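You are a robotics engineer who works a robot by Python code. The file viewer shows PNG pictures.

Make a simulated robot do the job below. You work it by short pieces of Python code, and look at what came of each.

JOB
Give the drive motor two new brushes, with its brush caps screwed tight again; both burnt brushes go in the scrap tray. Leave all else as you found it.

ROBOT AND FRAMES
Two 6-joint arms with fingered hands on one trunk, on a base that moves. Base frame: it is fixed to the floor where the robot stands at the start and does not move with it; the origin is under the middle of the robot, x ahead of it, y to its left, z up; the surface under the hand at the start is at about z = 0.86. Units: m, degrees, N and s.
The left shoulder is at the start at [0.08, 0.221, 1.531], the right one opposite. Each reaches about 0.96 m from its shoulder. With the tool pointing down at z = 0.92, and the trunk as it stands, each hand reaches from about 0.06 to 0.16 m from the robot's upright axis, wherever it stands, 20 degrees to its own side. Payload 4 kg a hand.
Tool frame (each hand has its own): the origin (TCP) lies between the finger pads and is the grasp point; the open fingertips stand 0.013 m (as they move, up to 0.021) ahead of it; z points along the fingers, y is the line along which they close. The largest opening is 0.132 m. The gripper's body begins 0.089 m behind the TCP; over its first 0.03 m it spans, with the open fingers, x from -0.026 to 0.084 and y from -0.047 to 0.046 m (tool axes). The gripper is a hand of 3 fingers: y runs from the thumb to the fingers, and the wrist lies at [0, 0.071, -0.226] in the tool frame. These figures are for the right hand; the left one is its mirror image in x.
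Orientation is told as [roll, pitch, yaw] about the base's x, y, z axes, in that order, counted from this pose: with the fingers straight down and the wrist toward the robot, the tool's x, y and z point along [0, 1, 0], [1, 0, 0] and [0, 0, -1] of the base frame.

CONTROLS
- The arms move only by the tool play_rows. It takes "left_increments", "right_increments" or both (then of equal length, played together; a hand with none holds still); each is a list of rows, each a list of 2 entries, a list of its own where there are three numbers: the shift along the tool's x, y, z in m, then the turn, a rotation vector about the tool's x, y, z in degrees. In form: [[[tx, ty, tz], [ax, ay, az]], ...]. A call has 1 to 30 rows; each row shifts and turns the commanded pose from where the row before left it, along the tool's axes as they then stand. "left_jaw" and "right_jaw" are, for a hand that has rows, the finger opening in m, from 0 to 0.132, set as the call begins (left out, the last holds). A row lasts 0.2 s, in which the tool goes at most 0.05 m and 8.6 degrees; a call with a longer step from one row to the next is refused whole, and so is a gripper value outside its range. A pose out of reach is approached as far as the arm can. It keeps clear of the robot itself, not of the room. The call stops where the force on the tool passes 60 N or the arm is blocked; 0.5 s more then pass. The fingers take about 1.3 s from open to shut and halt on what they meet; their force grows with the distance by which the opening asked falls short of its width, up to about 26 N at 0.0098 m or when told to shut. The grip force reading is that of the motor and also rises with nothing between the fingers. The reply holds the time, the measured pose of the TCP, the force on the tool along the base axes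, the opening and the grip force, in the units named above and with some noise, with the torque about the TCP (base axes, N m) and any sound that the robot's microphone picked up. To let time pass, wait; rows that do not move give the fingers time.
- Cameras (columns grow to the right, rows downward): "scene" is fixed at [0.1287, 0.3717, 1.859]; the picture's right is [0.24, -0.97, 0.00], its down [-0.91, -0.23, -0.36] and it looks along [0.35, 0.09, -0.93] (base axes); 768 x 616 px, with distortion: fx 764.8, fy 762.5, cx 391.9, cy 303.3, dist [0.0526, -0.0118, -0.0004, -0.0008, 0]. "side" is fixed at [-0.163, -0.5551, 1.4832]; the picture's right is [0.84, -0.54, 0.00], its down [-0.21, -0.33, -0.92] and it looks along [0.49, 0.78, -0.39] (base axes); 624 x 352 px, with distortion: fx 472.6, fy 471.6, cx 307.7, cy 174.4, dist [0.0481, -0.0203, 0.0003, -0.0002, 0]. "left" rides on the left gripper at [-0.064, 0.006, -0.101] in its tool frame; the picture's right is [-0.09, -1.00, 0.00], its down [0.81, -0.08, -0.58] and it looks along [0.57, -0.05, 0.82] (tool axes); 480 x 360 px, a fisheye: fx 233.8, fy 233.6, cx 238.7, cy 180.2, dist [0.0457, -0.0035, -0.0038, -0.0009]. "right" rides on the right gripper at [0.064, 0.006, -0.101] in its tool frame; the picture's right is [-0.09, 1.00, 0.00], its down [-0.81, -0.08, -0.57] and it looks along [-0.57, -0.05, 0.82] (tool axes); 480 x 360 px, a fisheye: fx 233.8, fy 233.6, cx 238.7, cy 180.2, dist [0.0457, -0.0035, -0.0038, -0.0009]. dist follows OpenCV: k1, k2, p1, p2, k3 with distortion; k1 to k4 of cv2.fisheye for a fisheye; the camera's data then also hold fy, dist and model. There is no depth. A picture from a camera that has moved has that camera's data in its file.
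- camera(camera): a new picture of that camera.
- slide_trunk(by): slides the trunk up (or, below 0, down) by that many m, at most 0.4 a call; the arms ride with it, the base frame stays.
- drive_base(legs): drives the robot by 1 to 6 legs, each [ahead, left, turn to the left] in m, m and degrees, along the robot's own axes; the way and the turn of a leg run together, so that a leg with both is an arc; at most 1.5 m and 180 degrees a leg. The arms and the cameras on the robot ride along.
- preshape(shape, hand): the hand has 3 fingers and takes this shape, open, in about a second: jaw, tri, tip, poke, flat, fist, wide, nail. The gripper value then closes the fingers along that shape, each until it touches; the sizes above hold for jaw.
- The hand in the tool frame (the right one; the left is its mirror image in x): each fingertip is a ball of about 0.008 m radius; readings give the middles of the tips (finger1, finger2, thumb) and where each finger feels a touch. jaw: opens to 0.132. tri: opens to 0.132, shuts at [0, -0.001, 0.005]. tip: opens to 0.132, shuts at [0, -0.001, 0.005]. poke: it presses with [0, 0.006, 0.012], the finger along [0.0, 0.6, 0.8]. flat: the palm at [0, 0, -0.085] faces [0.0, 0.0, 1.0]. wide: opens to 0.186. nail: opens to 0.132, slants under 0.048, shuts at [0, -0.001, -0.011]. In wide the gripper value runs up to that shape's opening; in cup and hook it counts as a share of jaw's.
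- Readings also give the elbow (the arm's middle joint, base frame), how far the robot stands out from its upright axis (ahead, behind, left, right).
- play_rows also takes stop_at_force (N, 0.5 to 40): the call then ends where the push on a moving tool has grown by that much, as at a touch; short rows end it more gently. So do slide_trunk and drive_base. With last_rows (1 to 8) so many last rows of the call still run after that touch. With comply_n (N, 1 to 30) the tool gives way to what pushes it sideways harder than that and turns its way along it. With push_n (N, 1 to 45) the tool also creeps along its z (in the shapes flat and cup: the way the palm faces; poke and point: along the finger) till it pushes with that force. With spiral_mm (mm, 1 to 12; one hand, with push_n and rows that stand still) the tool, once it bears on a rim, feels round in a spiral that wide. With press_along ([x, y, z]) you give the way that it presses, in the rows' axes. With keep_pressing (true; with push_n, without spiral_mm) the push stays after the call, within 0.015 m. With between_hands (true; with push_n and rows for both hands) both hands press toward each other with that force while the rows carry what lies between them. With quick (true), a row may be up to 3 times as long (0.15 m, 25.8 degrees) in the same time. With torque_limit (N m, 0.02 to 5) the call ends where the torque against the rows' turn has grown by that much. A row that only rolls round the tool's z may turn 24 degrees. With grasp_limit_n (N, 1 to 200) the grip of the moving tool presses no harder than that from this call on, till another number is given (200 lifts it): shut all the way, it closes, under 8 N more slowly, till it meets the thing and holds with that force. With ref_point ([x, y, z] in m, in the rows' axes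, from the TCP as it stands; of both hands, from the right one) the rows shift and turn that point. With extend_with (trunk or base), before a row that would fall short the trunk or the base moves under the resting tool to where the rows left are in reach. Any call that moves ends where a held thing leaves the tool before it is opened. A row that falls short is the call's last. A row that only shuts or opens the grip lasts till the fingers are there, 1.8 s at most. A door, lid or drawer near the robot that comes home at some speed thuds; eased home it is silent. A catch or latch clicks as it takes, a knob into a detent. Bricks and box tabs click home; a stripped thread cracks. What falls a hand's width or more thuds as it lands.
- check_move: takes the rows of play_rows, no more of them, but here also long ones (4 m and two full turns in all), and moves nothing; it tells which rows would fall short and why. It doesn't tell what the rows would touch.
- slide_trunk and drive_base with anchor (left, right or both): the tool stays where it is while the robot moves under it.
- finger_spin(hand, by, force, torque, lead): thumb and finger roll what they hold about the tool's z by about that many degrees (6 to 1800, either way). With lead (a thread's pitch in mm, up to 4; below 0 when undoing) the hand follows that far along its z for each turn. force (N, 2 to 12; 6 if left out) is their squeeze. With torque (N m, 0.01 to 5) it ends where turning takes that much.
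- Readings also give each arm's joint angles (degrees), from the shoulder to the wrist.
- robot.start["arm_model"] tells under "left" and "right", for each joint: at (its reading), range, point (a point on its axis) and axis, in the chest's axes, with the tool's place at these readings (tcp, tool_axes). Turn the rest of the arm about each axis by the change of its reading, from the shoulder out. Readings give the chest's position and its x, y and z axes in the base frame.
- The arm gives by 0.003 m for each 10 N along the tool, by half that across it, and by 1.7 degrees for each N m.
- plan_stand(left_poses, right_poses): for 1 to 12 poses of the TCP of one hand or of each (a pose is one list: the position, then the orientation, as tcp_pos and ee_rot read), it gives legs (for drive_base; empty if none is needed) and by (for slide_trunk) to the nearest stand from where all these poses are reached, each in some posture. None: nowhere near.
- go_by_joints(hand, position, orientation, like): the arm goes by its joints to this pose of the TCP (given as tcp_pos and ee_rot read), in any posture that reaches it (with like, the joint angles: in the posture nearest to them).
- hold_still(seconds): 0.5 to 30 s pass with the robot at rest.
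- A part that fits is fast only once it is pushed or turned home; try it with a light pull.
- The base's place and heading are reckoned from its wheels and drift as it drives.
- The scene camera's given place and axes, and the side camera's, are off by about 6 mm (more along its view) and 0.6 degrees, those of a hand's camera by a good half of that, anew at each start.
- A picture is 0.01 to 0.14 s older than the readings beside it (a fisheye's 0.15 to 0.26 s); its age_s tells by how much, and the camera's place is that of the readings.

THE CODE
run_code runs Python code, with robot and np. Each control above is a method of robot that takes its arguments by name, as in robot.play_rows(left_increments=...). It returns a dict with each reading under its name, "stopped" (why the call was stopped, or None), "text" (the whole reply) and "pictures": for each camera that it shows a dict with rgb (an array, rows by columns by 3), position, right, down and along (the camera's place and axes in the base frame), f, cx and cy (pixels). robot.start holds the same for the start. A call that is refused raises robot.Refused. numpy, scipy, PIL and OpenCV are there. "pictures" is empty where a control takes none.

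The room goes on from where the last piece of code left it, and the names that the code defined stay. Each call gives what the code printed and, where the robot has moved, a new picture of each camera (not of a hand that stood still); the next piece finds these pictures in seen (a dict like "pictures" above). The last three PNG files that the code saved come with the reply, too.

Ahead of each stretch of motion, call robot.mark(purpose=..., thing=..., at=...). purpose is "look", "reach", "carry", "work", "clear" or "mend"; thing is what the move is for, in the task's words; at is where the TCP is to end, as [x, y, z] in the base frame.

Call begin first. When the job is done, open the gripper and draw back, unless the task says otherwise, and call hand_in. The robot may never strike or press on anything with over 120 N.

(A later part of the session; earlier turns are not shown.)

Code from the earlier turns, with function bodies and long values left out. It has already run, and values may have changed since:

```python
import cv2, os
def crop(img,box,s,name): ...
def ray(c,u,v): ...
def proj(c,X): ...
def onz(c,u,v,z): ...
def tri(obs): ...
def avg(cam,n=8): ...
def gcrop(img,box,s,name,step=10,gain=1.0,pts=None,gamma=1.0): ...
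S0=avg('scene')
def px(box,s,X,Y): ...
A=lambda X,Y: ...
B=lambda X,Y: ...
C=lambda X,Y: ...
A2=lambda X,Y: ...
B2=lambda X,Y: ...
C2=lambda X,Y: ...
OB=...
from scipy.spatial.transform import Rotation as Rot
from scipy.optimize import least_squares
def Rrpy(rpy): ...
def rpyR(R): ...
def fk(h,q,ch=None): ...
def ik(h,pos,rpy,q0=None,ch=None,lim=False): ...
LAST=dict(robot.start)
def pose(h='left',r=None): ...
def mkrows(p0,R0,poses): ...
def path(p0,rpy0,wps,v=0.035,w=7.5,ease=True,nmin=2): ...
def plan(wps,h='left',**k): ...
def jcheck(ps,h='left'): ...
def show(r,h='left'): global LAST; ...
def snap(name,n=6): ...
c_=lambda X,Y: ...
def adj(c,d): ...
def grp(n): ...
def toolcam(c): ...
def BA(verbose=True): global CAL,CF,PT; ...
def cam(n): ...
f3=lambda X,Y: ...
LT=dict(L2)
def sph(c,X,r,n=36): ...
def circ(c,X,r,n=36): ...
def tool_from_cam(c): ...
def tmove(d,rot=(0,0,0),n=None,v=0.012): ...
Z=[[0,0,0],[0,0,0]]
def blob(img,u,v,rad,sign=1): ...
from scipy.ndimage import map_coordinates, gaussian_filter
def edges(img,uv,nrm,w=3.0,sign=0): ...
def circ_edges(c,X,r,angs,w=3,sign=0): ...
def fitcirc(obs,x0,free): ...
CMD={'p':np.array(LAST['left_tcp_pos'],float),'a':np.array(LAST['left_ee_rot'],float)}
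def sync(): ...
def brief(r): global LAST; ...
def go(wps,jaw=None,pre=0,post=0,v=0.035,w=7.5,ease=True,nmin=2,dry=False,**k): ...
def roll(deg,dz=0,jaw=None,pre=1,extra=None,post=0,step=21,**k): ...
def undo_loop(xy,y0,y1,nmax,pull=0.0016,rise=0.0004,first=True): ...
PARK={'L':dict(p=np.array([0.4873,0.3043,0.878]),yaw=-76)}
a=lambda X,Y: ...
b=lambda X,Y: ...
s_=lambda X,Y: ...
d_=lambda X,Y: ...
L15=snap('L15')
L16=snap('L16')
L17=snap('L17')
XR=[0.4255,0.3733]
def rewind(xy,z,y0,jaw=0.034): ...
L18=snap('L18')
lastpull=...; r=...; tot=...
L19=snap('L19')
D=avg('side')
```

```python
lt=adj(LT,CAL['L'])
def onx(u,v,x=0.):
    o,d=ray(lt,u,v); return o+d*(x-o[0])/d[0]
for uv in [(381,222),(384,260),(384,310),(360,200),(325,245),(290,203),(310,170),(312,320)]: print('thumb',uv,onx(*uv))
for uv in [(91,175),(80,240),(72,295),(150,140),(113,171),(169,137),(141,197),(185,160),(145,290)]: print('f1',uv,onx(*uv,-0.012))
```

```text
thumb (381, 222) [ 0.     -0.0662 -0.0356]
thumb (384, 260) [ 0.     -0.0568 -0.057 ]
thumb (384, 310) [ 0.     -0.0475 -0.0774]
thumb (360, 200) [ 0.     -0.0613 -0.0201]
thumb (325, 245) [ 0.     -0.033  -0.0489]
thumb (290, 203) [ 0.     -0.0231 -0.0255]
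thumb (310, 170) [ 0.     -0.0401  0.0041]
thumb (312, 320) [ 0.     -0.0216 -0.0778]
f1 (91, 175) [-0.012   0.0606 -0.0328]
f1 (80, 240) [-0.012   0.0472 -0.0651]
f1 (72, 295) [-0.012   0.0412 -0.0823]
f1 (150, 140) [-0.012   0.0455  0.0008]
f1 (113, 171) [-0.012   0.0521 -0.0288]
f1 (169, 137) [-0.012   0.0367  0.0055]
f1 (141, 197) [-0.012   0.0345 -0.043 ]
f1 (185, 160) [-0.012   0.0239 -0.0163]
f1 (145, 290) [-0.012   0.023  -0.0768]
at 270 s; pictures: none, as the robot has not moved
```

```python
robot.mark(purpose='carry',thing='right brush cap',at=[0.542,0.321,0.878])
wps=[([0.4255,0.3733,1.006],[0,0,-68]),([0.4255,0.3733,1.028],[0,0,-82]),([0.48,0.335,1.025],[0,0,-90]),([0.537,0.321,0.96],[0,0,-84]),([0.542,0.321,0.889],[0,0,-78])]
ps=path(CMD['p'],CMD['a'],[(np.array(p),np.array(a,float)) for p,a in wps],v=0.022,w=6)
q=np.array(LAST['left_joint angles'],float); mx=0
for p,R in ps:
    q,e=ik('left',p,rpyR(R),q); mx=min(mx,q[5])
print(mx); assert mx>-113.5
r=go(wps,v=0.022,w=6)
r=brief(robot.play_rows(left_increments=[[[0,0,0.003],[0,0,0]]]*2+[[[0,0,0.0012],[0,0,0]]]*10,stop_at_force=2.0))
if r['stopped']: sync()
else: CMD['p'][2]-=0.018
L20=snap('L20')
gcrop(L20['rgb'],(160,100,320,220),7,'a.png',gain=1.8)
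```

```text
-112.3
273.1 stop: None p [0.5428, 0.3198, 0.8904] [-0.6, 0.5, -78.1] F [0.5, 0.4, -0.6] M [0.02, 0.0, 0.0] open 0.0191 gf 7.1 {'left_touch': [[-0.007, 0.0091, 0.0052], [0.0074, 0.0084, 0.0048], [0.0013, -0.0149, 0.0049]]}
275.1 stop: stopped in row 7 (left hand): the force on the tool changed by as much as was asked; the commanded pose now lies on the row's line, as far along as the tool got p [0.5415, 0.3206, 0.8787] [-0.5, 0.3, -78.2] F [-0.5, 0.2, 1.0] M [-0.03, 0.01, 0.04] open 0.0184 gf 8.5 {'left_touch': [[-0.0067, 0.0087, 0.0052], [0.0082, 0.0089, 0.006], [0.0006, -0.0151, 0.0046]], 'stopped in row 7 (left hand)': "the force on the tool changed by as much as was asked; the commanded pose now lies on the row's line, as far along as the tool got"}
at 275 s; pictures: scene, left, side, a.png
```

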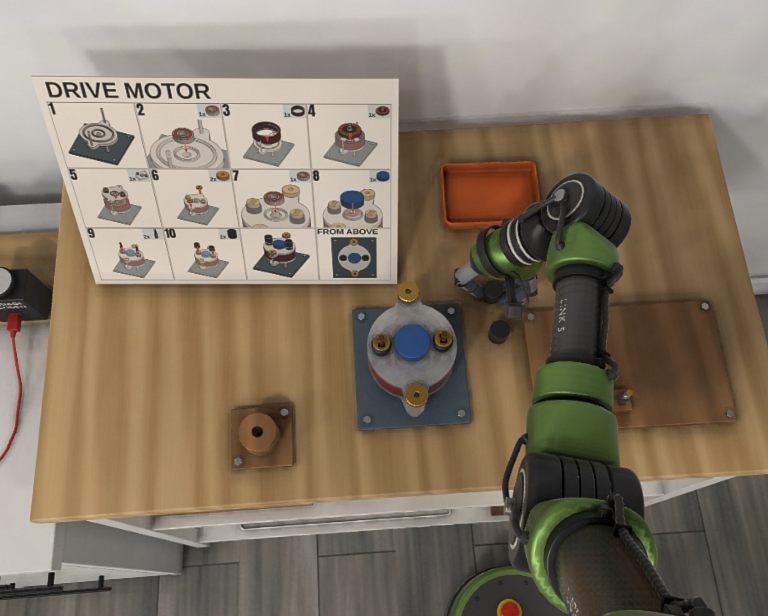

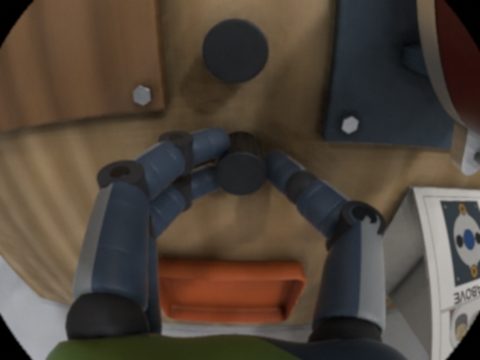

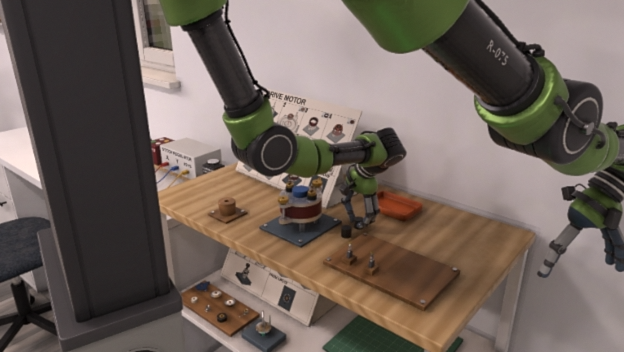

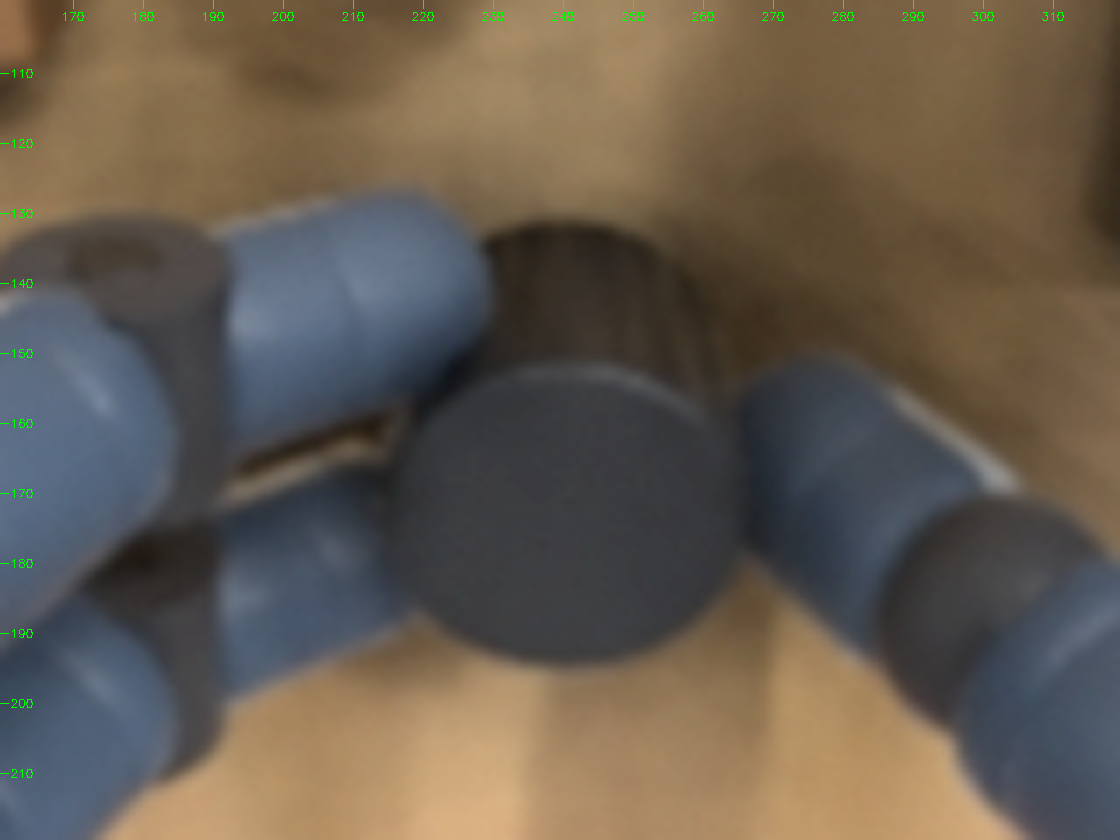

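```python
PARK['R']=dict(p=np.array([0.5415,0.3206,0.8787]),yaw=-78)
robot.mark(purpose='clear',thing='right brush cap',at=[0.5415,0.3206,0.905])
r=go([([0.5415,0.3206,0.905],[0,0,-78])],jaw=0.032,pre=1,v=0.012,ease=False)
L21=snap('L21')
robot.mark(purpose='reach',thing='burnt brush in the right holder',at=[0.4315,0.3733,0.987])
r=go([([0.53,0.323,0.965],[0,0,-84]),([0.485,0.345,1.012],[0,0,-90]),([0.4315,0.3733,1.012],[0,0,-90])],jaw=0.016,v=0.03,post=2)
print(r['left_fingertips'])
L22=snap('L22',10)
gcrop(L21['rgb'],(160,0,320,200),5,'b.png',gain=1.8)
gcrop(L22['rgb'],(0,0,480,360),3,'a.png',step=20,gain=1.2,pts=proj(cam('L22'),np.array(list(PT.values()))))
gcrop(L22['rgb'],(190,90,290,190),10,'c.png',gain=1.6)
```

```text
277.2 stop: None p [0.5407, 0.3208, 0.9046] [-0.1, -0.1, -78.2] F [-0.1, -0.5, 0.2] M [-0.03, 0.01, 0.04] open 0.0314 gf 0.0 {}
279.4 stop: None p [0.4308, 0.3708, 1.0142] [0.0, 0.2, -89.7] F [0.0, 0.2, -0.3] M [-0.02, 0.0, -0.01] open 0.0146 gf 0.1 {'left_mean force': [-0.04, 0.16, 0.07]}
[[-0.0122, 0.0163, 0.0066], [0.013, 0.0162, 0.0051], [0.0, -0.017, 0.0051]]
at 279 s; pictures: scene, left, side, b.png, a.png, c.png
```

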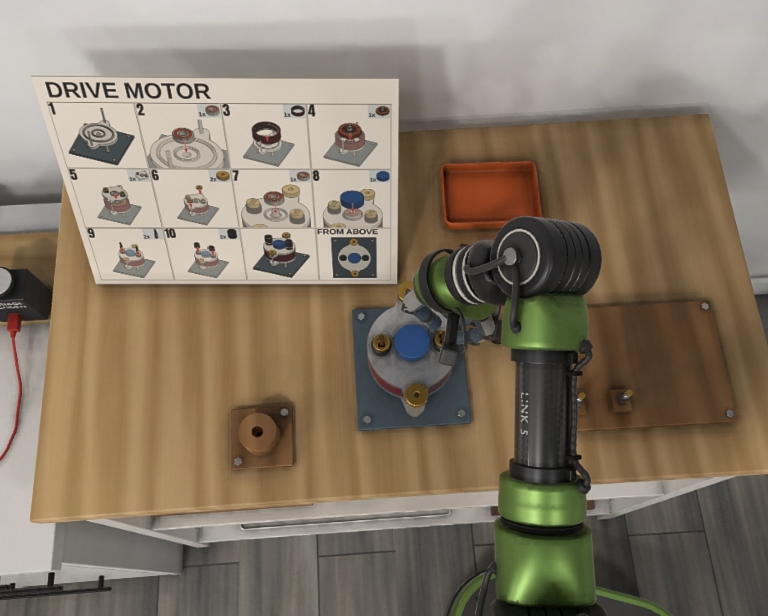

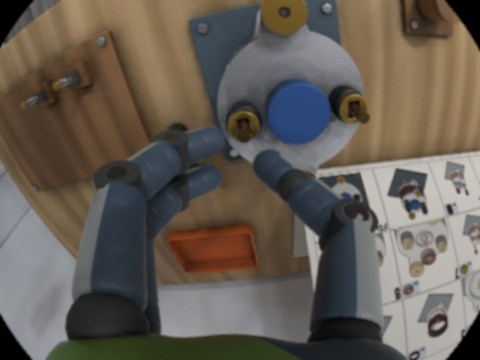

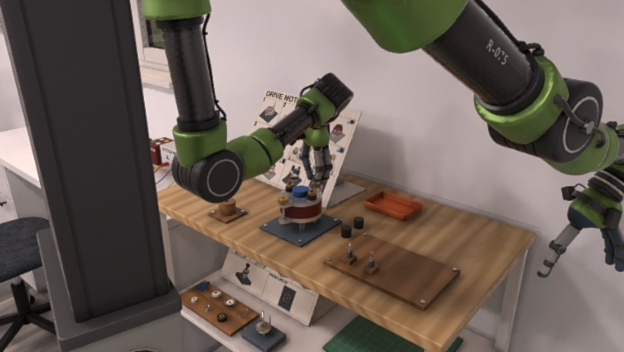

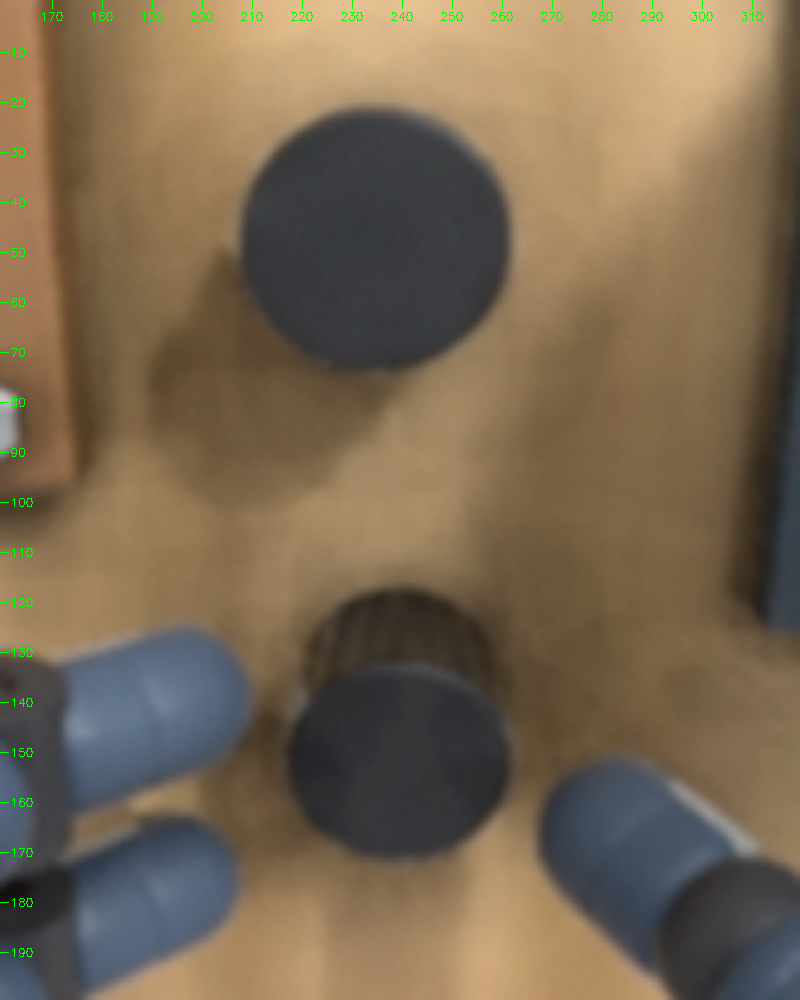

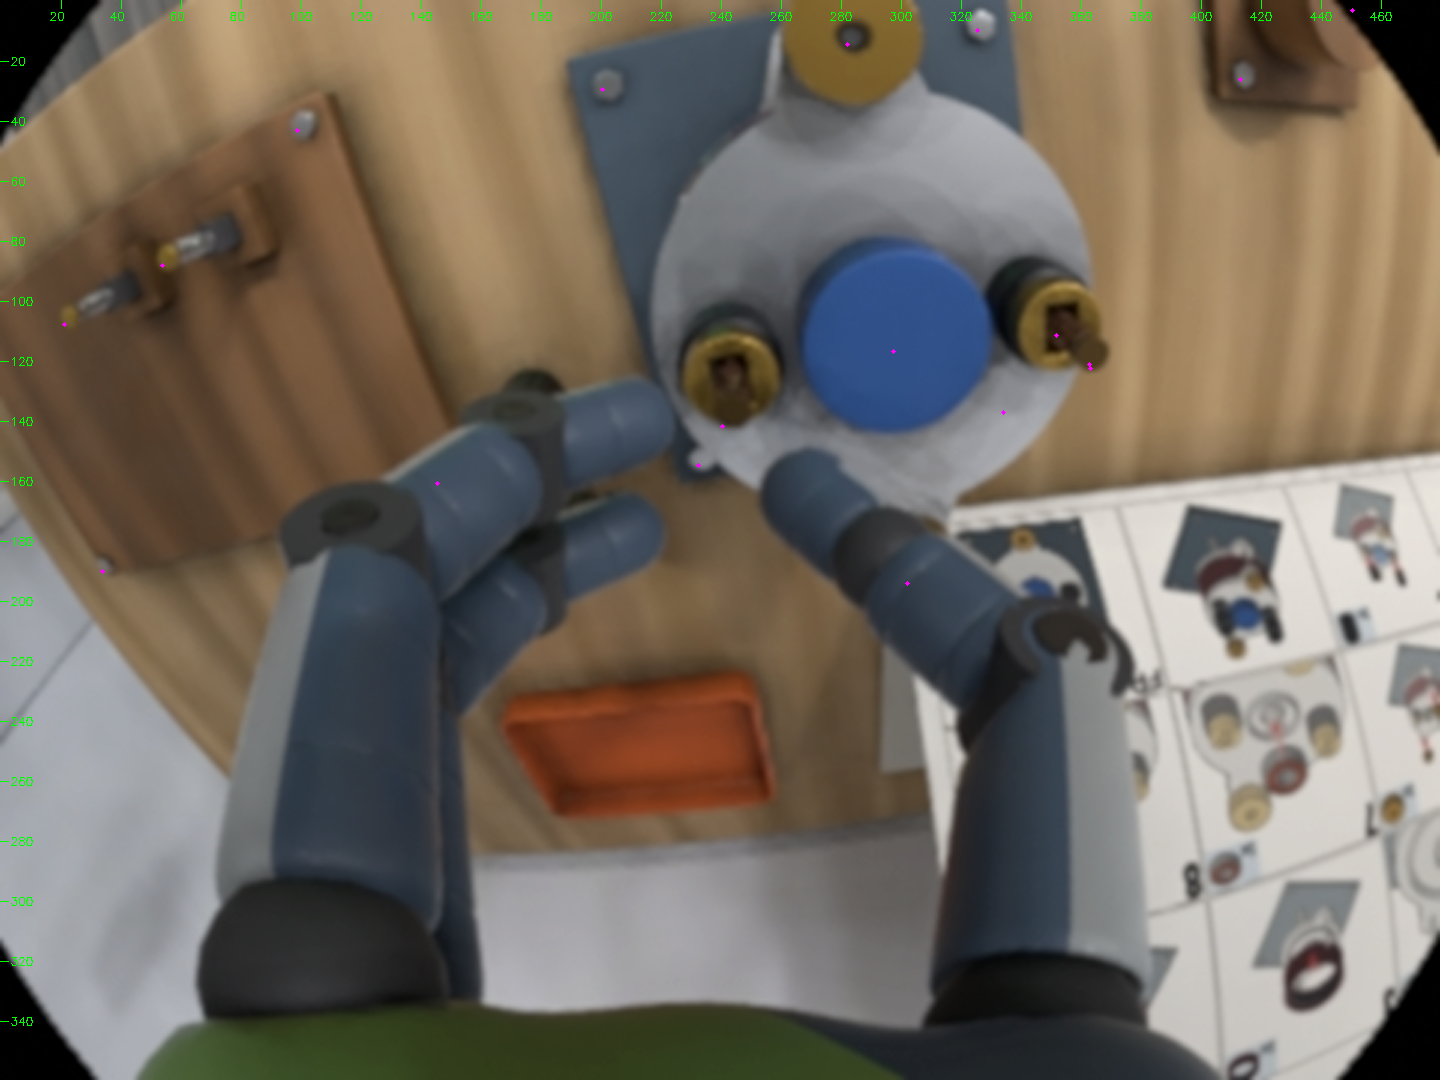

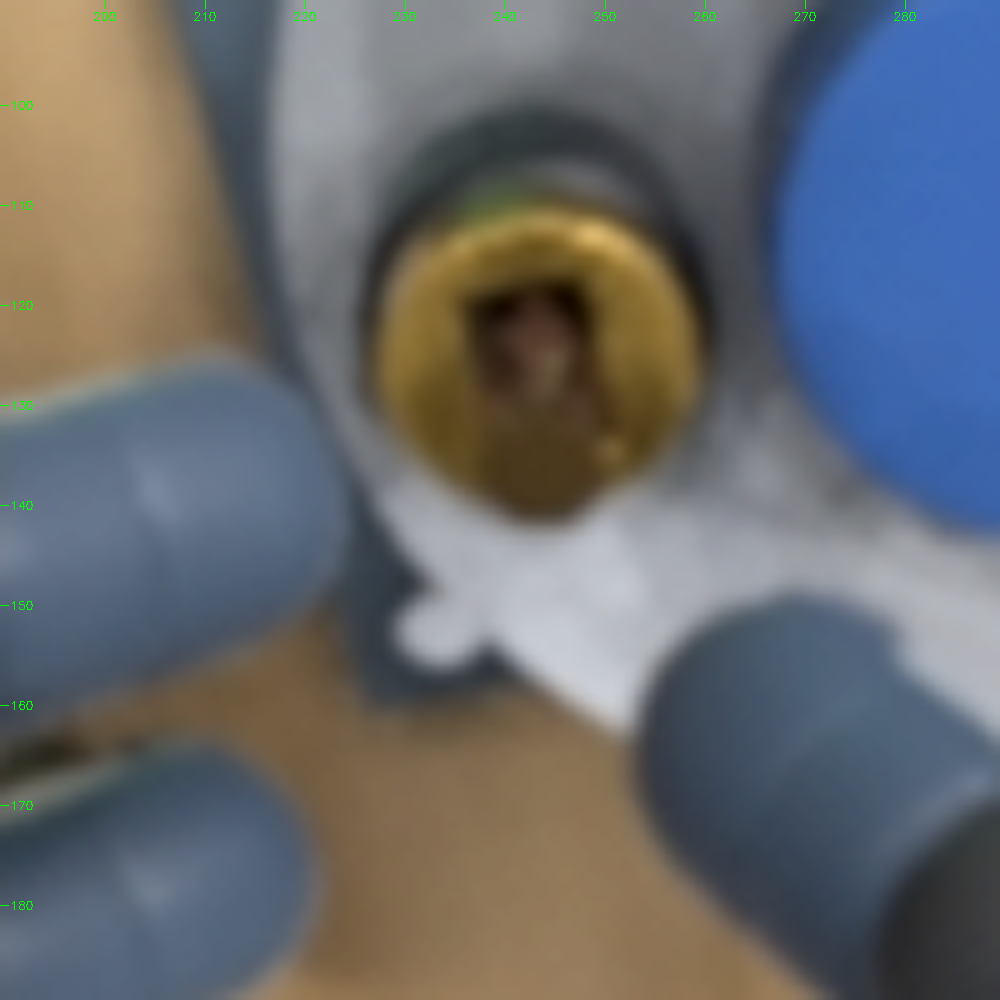

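```python
gcrop(L22['rgb'],(180,0,380,140),7,'a.png',gain=1.5)
gcrop(L22['rgb'],(10,20,120,130),10,'b.png',gain=1.6)
S3=avg('scene'); gcrop(np.vstack([S0['rgb']]),(430,150,555,240),9,'c.png',gain=1.3)
```

```text
at 279 s; pictures: a.png, b.png, c.png
```

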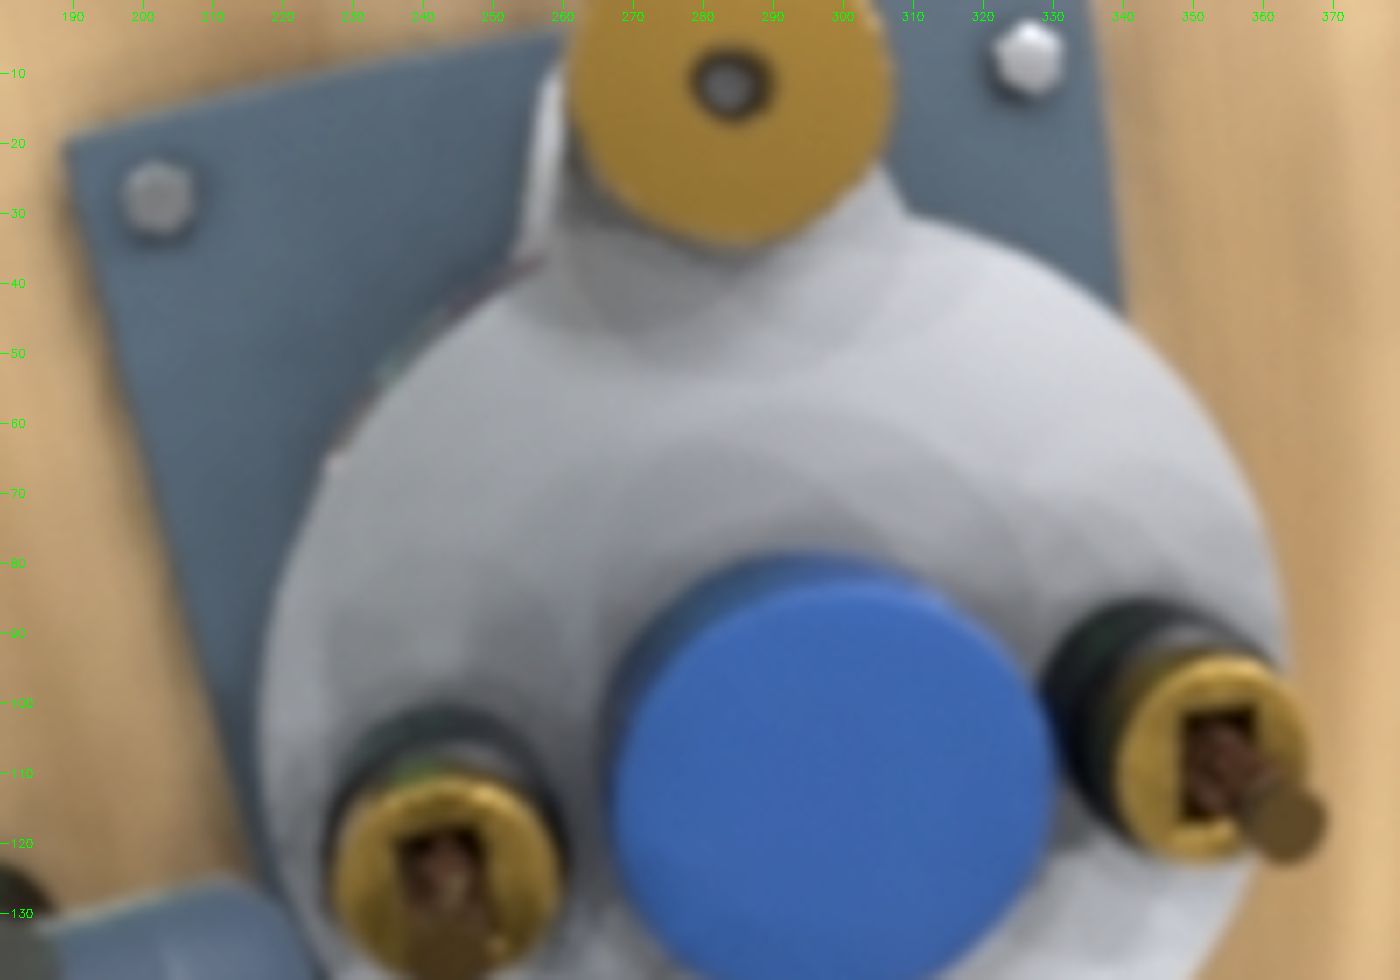

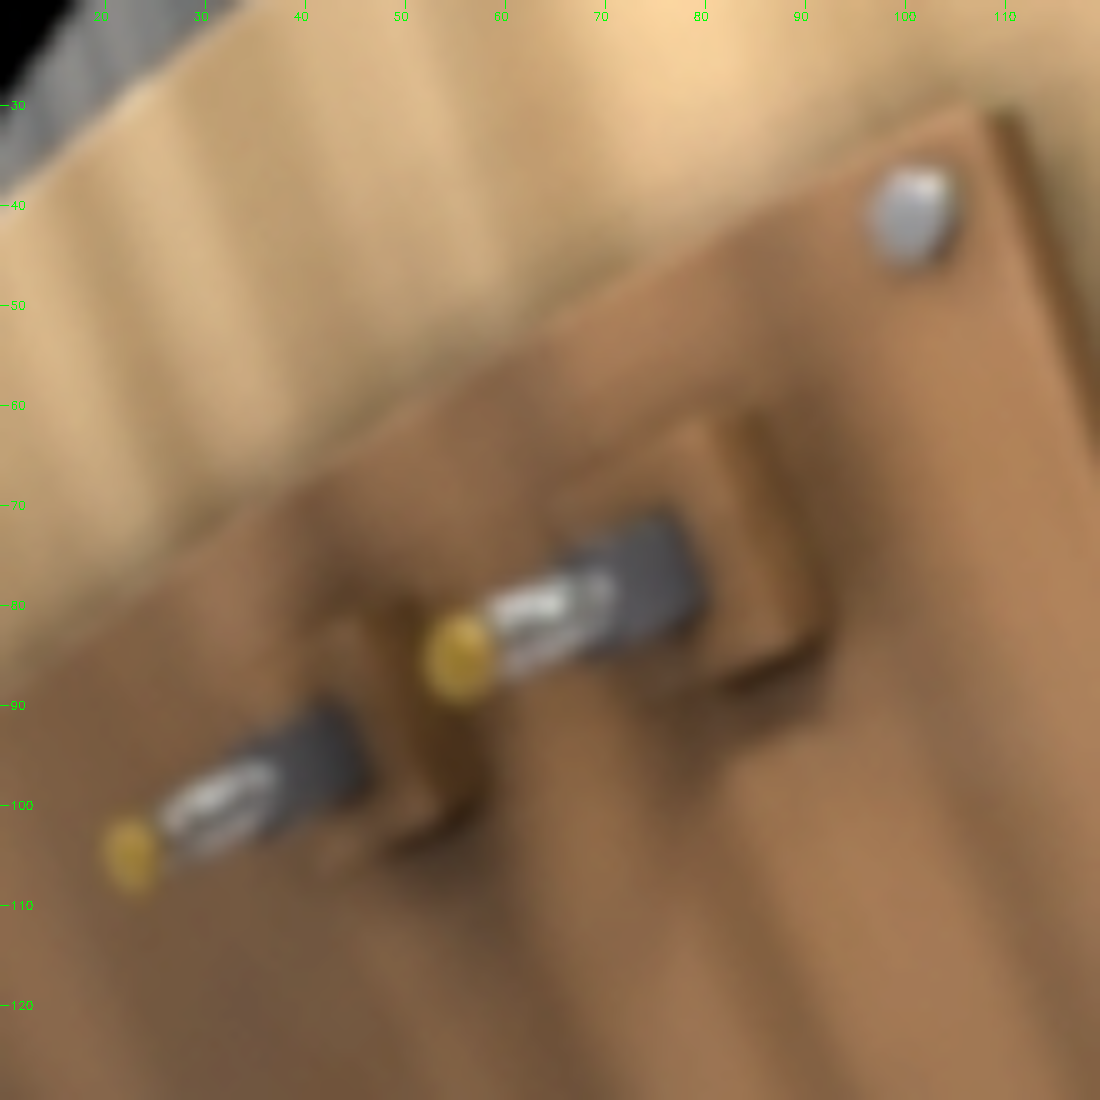

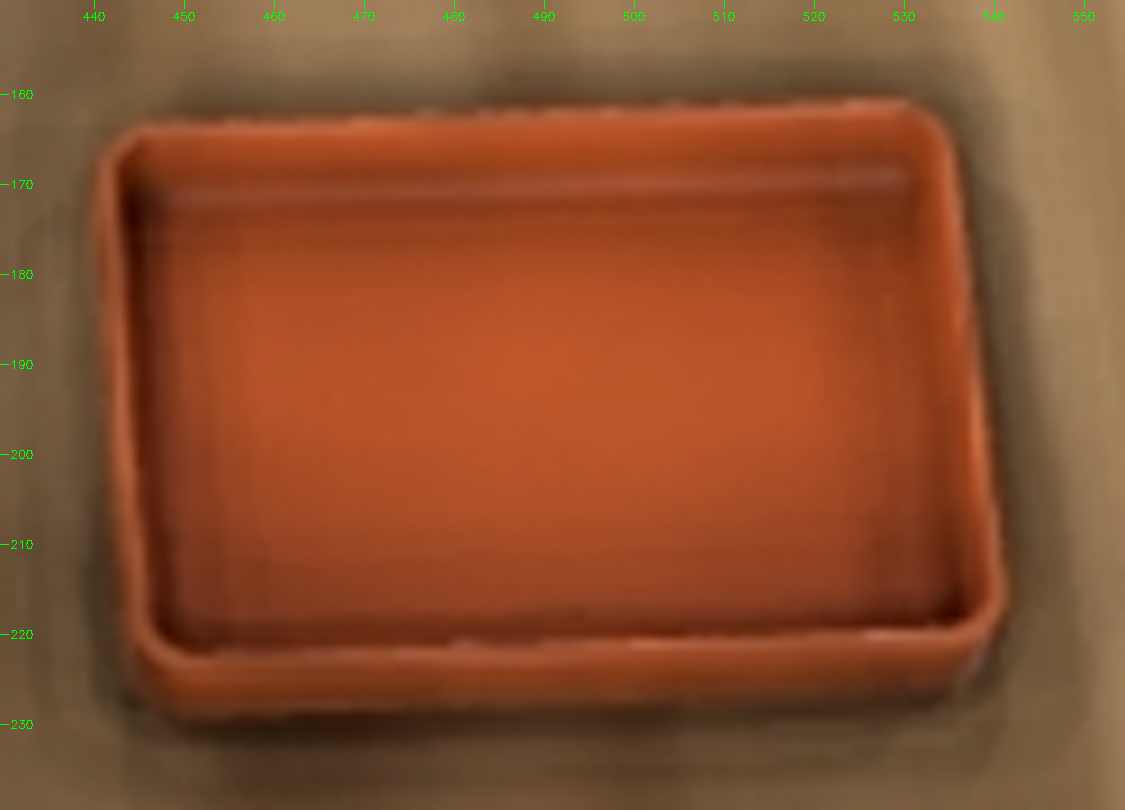

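```python
a=lambda X,Y:px((180,0),7,X,Y); b=lambda X,Y:px((10,20),10,X,Y); c_=lambda X,Y:px((190,90),10,X,Y); t_=lambda X,Y:px((430,150),9,X,Y)
for k,v in dict(nutN=a(733,85),mNR=a(157,199),mNL=a(1029,59),bNL=b(908,217),br1=b(458,659),br2=b(129,854),hL=a(1217,764),oL=a(1286,824),mFR=c_(437,633),sB=blob(L22['rgb'],414.2,24.6,6),blue=a(836,802)).items(): OB[k]['L22']=v
OB['tFL']={'S0':t_(112,135),'L22':f3(771,797)}; OB['tFR']={'S0':t_(935,112),'L22':f3(556,812)}; OB['tNR']={'S0':t_(990,622),'L22':f3(507,716)}; OB['tNL']={'S0':t_(148,648),'L22':f3(749,692)}
BA()
c=cam('L22'); p,R=tool_from_cam(c); print(p,rpyR(R),L22['r']['left_tcp_pos'],CMD)
zh=PT['hL'][2]
hR=onz(c,*c_(538,368),zh); print('hR',hR,'tool',R.T@(hR-p))
o,d=ray(c,*c_(541,467)); s=((hR-o)[:2]@d[:2])/(d[:2]@d[:2]); oR=o+s*d; print('oR',oR,'tool',R.T@(oR-p))
for pts_ in [[c_(462,287),c_(588,270)],[a(1181,709),a(1259,703),a(1178,824)]]:
    q=np.array([onz(c,*u,zh) for u in pts_]); print(q,[ (np.linalg.norm(x-q[0]),np.degrees(np.arctan2(*(x-q[0])[1::-1]))) for x in q[1:]])
```

```text
S0 {'nutF': [0.0, -0.5], 'nutN': [-0.0, -0.5]}
D0 {}
L1 {}
L14 {}
L2 {}
L22 {'tFR': [0.5, 0.1]}
L3 {}
L6 {}
R0 {}
cost 31.60414729358088
S [ 0.0018 -0.0004 -0.0021 -0.0066  0.0065  0.0039] +- [0.0023 0.0024 0.0037 0.0025 0.0023 0.0022]
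D [-0.003   0.001   0.0039  0.0001 -0.0056 -0.0008] +- [0.0032 0.003  0.0056 0.0025 0.0026 0.0024]
R [-0.0001 -0.0009  0.0048  0.      0.0002  0.0019] +- [0.0018 0.0016 0.0017 0.0031 0.0036 0.0031]
L [ 0.0005  0.001  -0.0008  0.0001  0.0006 -0.0029] +- [0.0004 0.0003 0.0005 0.002  0.0021 0.002 ]
nutF [0.4789 0.4299 0.9679] +- [0.001  0.0006 0.0011]
nutN [0.3513 0.3897 0.9677] +- [0.0006 0.0006 0.001 ]
capL [0.4039 0.446  0.9905] +- [0.0007 0.0006 0.0011]
capR [0.4264 0.373  0.9908] +- [0.0008 0.0007 0.0011]
blue [0.4141 0.4098 0.9693] +- [0.0007 0.0006 0.0013]
mNL [0.3273 0.4474 0.8706] +- [0.0007 0.0007 0.0014]
mNR [0.3645 0.3289 0.8705] +- [0.0007 0.0008 0.0014]
mFR [0.5021 0.372  0.8705] +- [0.0011 0.0008 0.0015]
bNL [0.3751 0.2194 0.8735] +- [0.0008 0.0012 0.0014]
bFL [0.5177 0.2642 0.8736] +- [0.0011 0.0011 0.0015]
bNR [ 0.4474 -0.0093  0.8736] +- [0.0012 0.0021 0.0015]
bFR [0.5907 0.0366 0.8736] +- [0.0016 0.002  0.0015]
br1 [0.4114 0.1889 0.9201] +- [0.0009 0.0013 0.0013]
br2 [0.4292 0.1316 0.9199] +- [0.001  0.0015 0.0013]
mFL [0.4645 0.4907 0.8705] +- [0.001  0.0008 0.0015]
sH [0.2735 0.5745 0.9032] +- [0.0008 0.0011 0.0015]
sB [0.3114 0.5552 0.8703] +- [0.0008 0.001  0.0016]
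hL [0.4029 0.4456 0.9733] +- [0.0007 0.0007 0.0013]
oL [0.4035 0.4459 0.9881] +- [0.0007 0.0007 0.0013]
tFL [0.7228 0.4329 0.874 ] +- [0.0025 0.0011 0.0024]
tFR [0.76   0.3019 0.8722] +- [0.0027 0.0013 0.0025]
tNR [0.6721 0.2775 0.868 ] +- [0.0023 0.0013 0.0025]
tNL [0.6343 0.4077 0.87  ] +- [0.0021 0.001  0.0025]
[0.4324 0.3708 1.0144] [  0.1607   0.145  -89.7419] [0.4308, 0.3708, 1.0142] {'p': array([0.4315, 0.3733, 1.012 ]), 'a': array([  0.,   0., -90.])}
hR [0.4258 0.3737 0.9733] tool [-0.0066 -0.0028  0.0411]
oR [0.4259 0.3736 0.989 ] tool [-0.0066 -0.0027  0.0254]
[[0.4207 0.3682 0.9733]
 [0.4187 0.3761 0.9733]] [(np.float64(0.008158174554111365), np.float64(104.05582167344089))]
[[0.3984 0.4402 0.9733]
 [0.3962 0.4482 0.9733]
 [0.4096 0.4434 0.9733]] [(np.float64(0.00829682095894456), np.float64(105.35208187319805)), (np.float64(0.01173709987321574), np.float64(15.921092643490278))]
at 279 s; pictures: none, as the robot has not moved
```

```python
r=go([([0.4310,0.3737,0.9882],[0,0,-90])],v=0.007,post=2)
L23=snap('L23',8)
gcrop(L23['rgb'],(190,100,290,200),10,'c.png',gain=1.8,pts=np.vstack([circ(lt,[-0.0062,0,0.0],0.00375,16),circ(lt,[-0.0062,0,0.015],0.011,30)]))
print(r['left_fingertips'])
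```

```text
281.1 stop: None p [0.4291, 0.3727, 0.9884] [-0.1, 0.2, -89.7] F [0.7, -0.2, 1.0] M [0.0, 0.01, -0.03] open 0.0146 gf 0.0 {'left_mean force': [0.46, -0.16, -0.2]}
[[-0.0122, 0.0163, 0.0066], [0.013, 0.0162, 0.0051], [0.0, -0.017, 0.0051]]
at 281 s; pictures: scene, left, side, c.png
```

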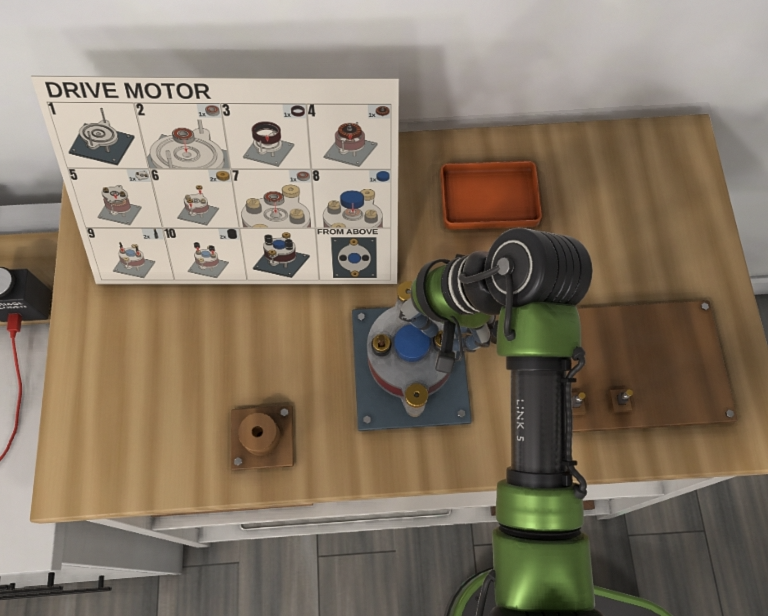

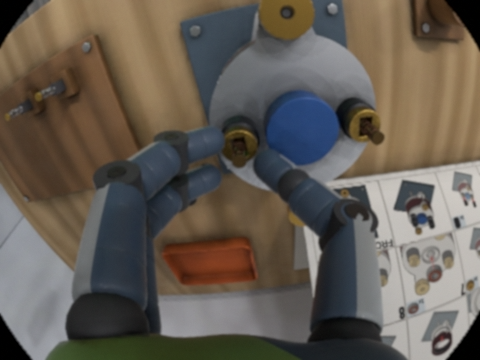

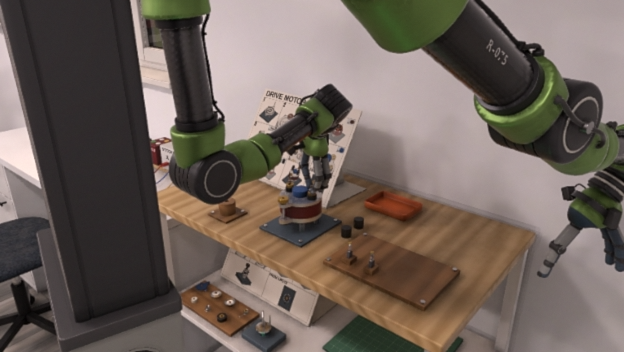

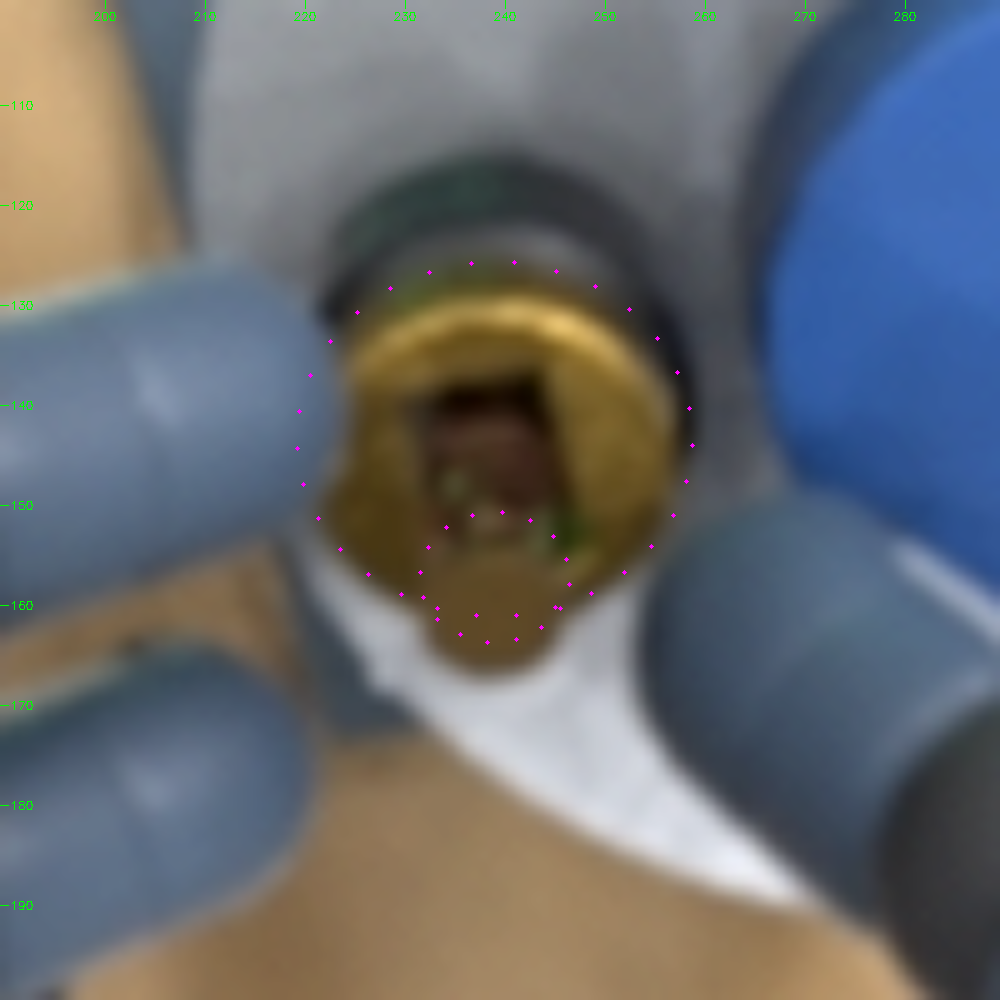

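```python
def camat(p,R,base):
    l=adj(LT,CAL['L']); o=dict(base); o['position']=p+R@l['position']
    for k in ['right','down','along']: o[k]=R@l[k]
    return o
FR={'nutN':0.009,'nutF':0.009,'hL':0.012,'hR':0.012,'oL':0.004,'blue':0.026,'br1':0.005,'br2':0.005,'sH':0.01}
def track(c_new,c_ref,X,rad,search=6):
    """warp the reference patch (flat, level, at the feature's height) into the new view and match it"""
    uv=proj(c_new,X)[0]; pr=int(np.ceil(np.linalg.norm(proj(c_new,X+[rad,0,0])[0]-uv)*.5+np.linalg.norm(proj(c_new,X+[0,rad,0])[0]-uv)*.5)); pr=max(pr,4)
    u0,v0=int(round(uv[0])),int(round(uv[1])); gy,gx=np.mgrid[-pr:pr+1,-pr:pr+1]; U=(gx+u0).ravel(); V=(gy+v0).ravel()
    K=np.array([[c_new['f'],0,c_new['cx']],[0,c_new['fy'],c_new['cy']],[0,0,1.]])
    n=cv2.fisheye.undistortPoints(np.stack([U,V],1).astype(float).reshape(-1,1,2),K,np.array(c_new['dist'],float).reshape(4,1))[:,0]
    d=n[:,:1]*c_new['right']+n[:,1:]*c_new['down']+c_new['along']; Q=c_new['position']+d*((X[2]-c_new['position'][2])/d[:,2])[:,None]
    q=proj(c_ref,Q); m=(np.hypot(*(Q-X)[:,:2].T)<rad*1.05)&(q[:,0]>1)&(q[:,1]>1)&(q[:,0]<478)&(q[:,1]<358)&(U>search//2)&(V>search//2)&(U<478)&(V<358)
    if m.sum()<25: return None
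    T=np.stack([map_coordinates(c_ref['rgb'][:,:,k].astype(float),[q[m,1],q[m,0]],order=1) for k in range(3)],1); T-=T.mean(0); T/=np.linalg.norm(T)
    im=c_new['rgb'].astype(float)
    def ncc(s):
        I=np.stack([map_coordinates(im[:,:,k],[V[m]+s[1],U[m]+s[0]],order=1,mode='nearest') for k in range(3)],1); I-=I.mean(0); return float((I*T).sum()/np.linalg.norm(I))
    best=max(((ncc((x,y)),x,y) for x in range(-search,search+1) for y in range(-search,search+1)))
    from scipy.optimize import minimize
    s=minimize(lambda s:-ncc(s),best[1:],method='Nelder-Mead',options=dict(xatol=.02,fatol=1e-5,initial_simplex=np.array(best[1:])+np.array([[0,0],[.5,0],[0,.5]])))
    return uv+s.x,-s.fun
def pnp(L,obs,verbose=True):
    p0,R0=pose('left',L['r']); ks=list(obs); X=np.array([PT[k] for k in ks]); uv=np.array([obs[k] for k in ks])
    def f(x):
        c=camat(p0+x[:3],Rot.from_rotvec(x[3:]).as_matrix()@R0,L); return np.r_[(proj(c,X)-uv).ravel()/.3,x[:3]/.002,x[3:]/.003]
    s=least_squares(f,np.zeros(6),x_scale=.001,loss='soft_l1',f_scale=1.5); p=p0+s.x[:3]; R=Rot.from_rotvec(s.x[3:]).as_matrix()@R0
    if verbose: print('pnp',p,np.round(rpyR(R),2),'read',p0,'res',{k:np.round(e*.3,1).tolist() for k,e in zip(ks,s.fun[:-6].reshape(-1,2))})
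    L['p'],L['R']=p,R; L['cam']=camat(p,R,L); return p,R
def autopnp(L,ref,keys,thr=0.85):
    cr=ref if isinstance(ref,dict) else cam(ref); c=camat(*pose('left',L['r']),L); 
    for it in range(2):
        obs={}
        for k in keys:
            t=track(c,cr,PT[k],FR.get(k,0.008),search=6 if it==0 else 2)
            if t and t[1]>thr: obs[k]=t[0]
        p,R=pnp(L,obs,it==1); c=L['cam']
    return p,R
PT['hR']=hR; EXTRA={'hR':hR}
p,R=autopnp(L23,'L22',['nutN','mNR','mNL','bNL','sB','hL','oL','blue','br1','br2'])
print('oR in tool',R.T@(oR-p),'neck',R.T@(hR-p))
```

```text
pnp [0.4296 0.3735 0.9897] [ -0.01   0.22 -89.8 ] read [0.4291 0.3727 0.9884] res {'nutN': [-0.2, 0.2], 'mNR': [-0.2, 0.3], 'mNL': [0.3, -0.2], 'bNL': [0.2, -0.2], 'sB': [-0.2, 0.0], 'hL': [0.4, -0.2], 'oL': [0.1, -0.3], 'blue': [-0.2, 1.5], 'br1': [0.3, -0.2], 'br2': [-0.7, 0.0]}
oR in tool [-0.0037 -0.0001  0.0007] neck [-0.0037 -0.0001  0.0164]
at 281 s; pictures: none, as the robot has not moved
```

```python
def nudge(d,rot=(0,0,0),post=1,n=1,jaw=None,**k):
    R=Rrpy(CMD['a']); rows=(tmove(d,rot,n=n) if n>1 else [[list(map(float,d)),list(map(float,rot))]])+[Z]*post
    if jaw is not None: k['left_jaw']=jaw
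    r=brief(robot.play_rows(left_increments=rows,**k))
    if r['stopped']: sync()
    else: CMD['p']=CMD['p']+R@np.array(d); CMD['a']=rpyR(R@Rot.from_rotvec(np.radians(rot)).as_matrix())
    return r
r=nudge([0.0023,0,0.0008],post=1)
r=brief(robot.play_rows(left_increments=[Z,Z,Z],left_jaw=0.0,grasp_limit_n=6)); print(r['left_fingertips'])
L24=snap('L24',8)
gcrop(L24['rgb'],(190,100,290,200),10,'c.png',gain=1.8,pts=np.vstack([circ(lt,[-0.0062,0,0.0],0.00375,16)]))
```

```text
281.7 stop: None p [0.4332, 0.3729, 0.9891] [-0.1, 0.2, -89.7] F [-0.5, 0.3, 0.6] M [0.02, -0.01, -0.02] open 0.0146 gf 0.0 {}
282.9 stop: None p [0.4333, 0.3732, 0.9891] [-0.1, 0.2, -89.7] F [0.7, 1.5, -0.3] M [0.01, 0.04, -0.02] open 0.0003 gf 6.5 {'left_mean force': [-0.17, 0.33, 0.22], 'left_touch': [[-0.0085, 0.0049, 0.0058], None, [-0.0043, -0.0007, 0.0039]]}
[[-0.0117, 0.0097, 0.0054], [0.0128, 0.0055, 0.0046], [-0.0005, -0.0071, 0.0038]]
at 283 s; pictures: scene, left, side, c.png
```

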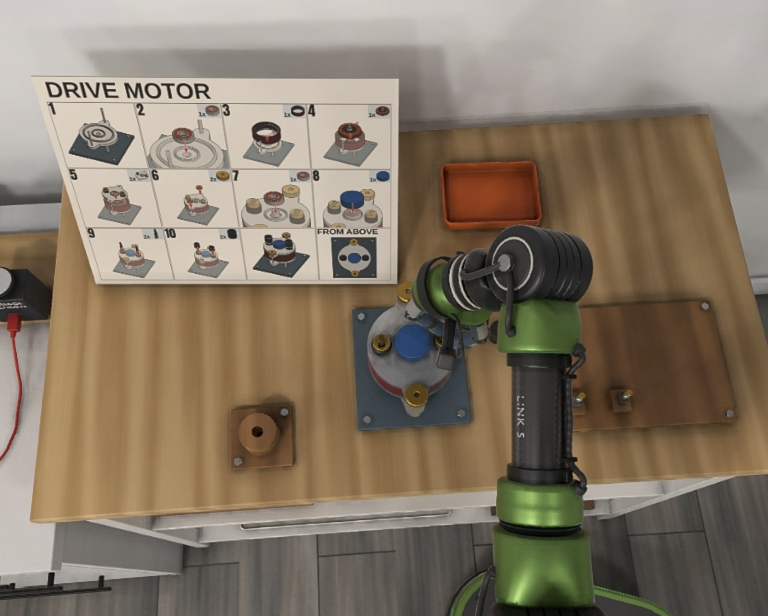

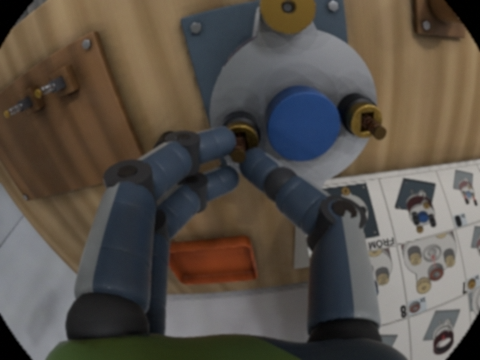

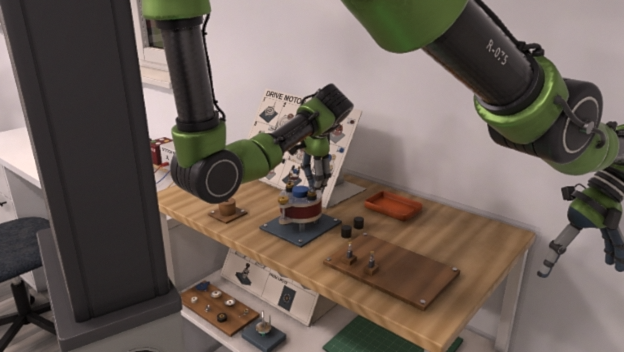

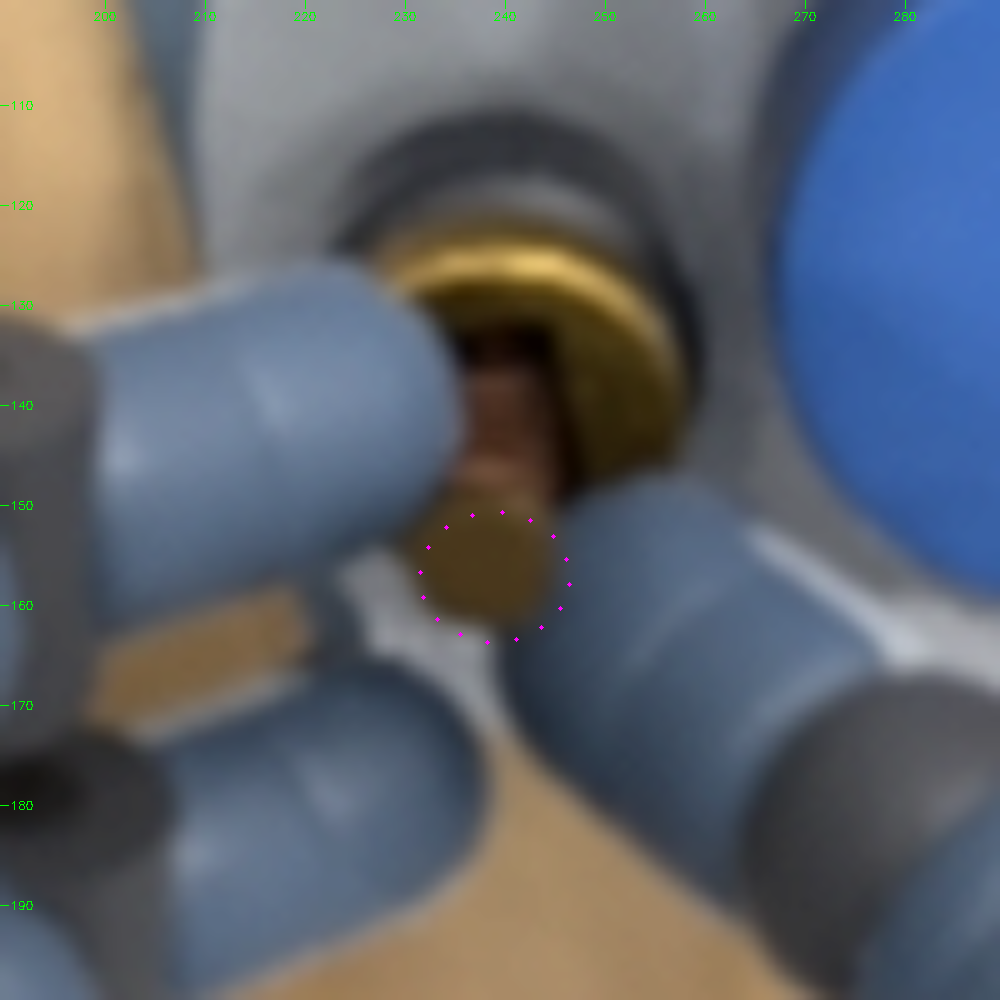

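```python
robot.mark(purpose='carry',thing='burnt brush from the right holder',at=[0.69,0.335,0.89])
r=brief(robot.play_rows(left_increments=[[[0,0,-0.002],[0,0,0]]]*2+[[[0,0,-0.004],[0,0,0]]]*8,stop_at_force=8))
if r['stopped']: sync()
else: CMD['p'][2]+=0.036
print(r['left_fingertips'])
L25=snap('L25',8)
gcrop(L25['rgb'],(190,80,290,190),9,'a.png',gain=2.0,pts=np.vstack([circ(lt,[-0.0062,0,0.0],0.00375,16)]))
D=avg('side',12); gcrop(D['rgb'],(285,150,345,205),16,'c.png',gain=1.5)
```

```text
285.4 stop: None p [0.432, 0.3736, 1.0236] [-0.1, 0.2, -89.7] F [0.3, 0.0, -0.2] M [-0.01, -0.03, 0.01] open 0.0002 gf 6.3 {'left_touch': [[-0.0079, 0.0055, 0.0053], None, [-0.0045, -0.0008, 0.0047]]}
[[-0.0117, 0.0097, 0.0054], [0.0128, 0.0055, 0.0046], [-0.0005, -0.0071, 0.0038]]
at 285 s; pictures: scene, left, side, a.png, c.png
```

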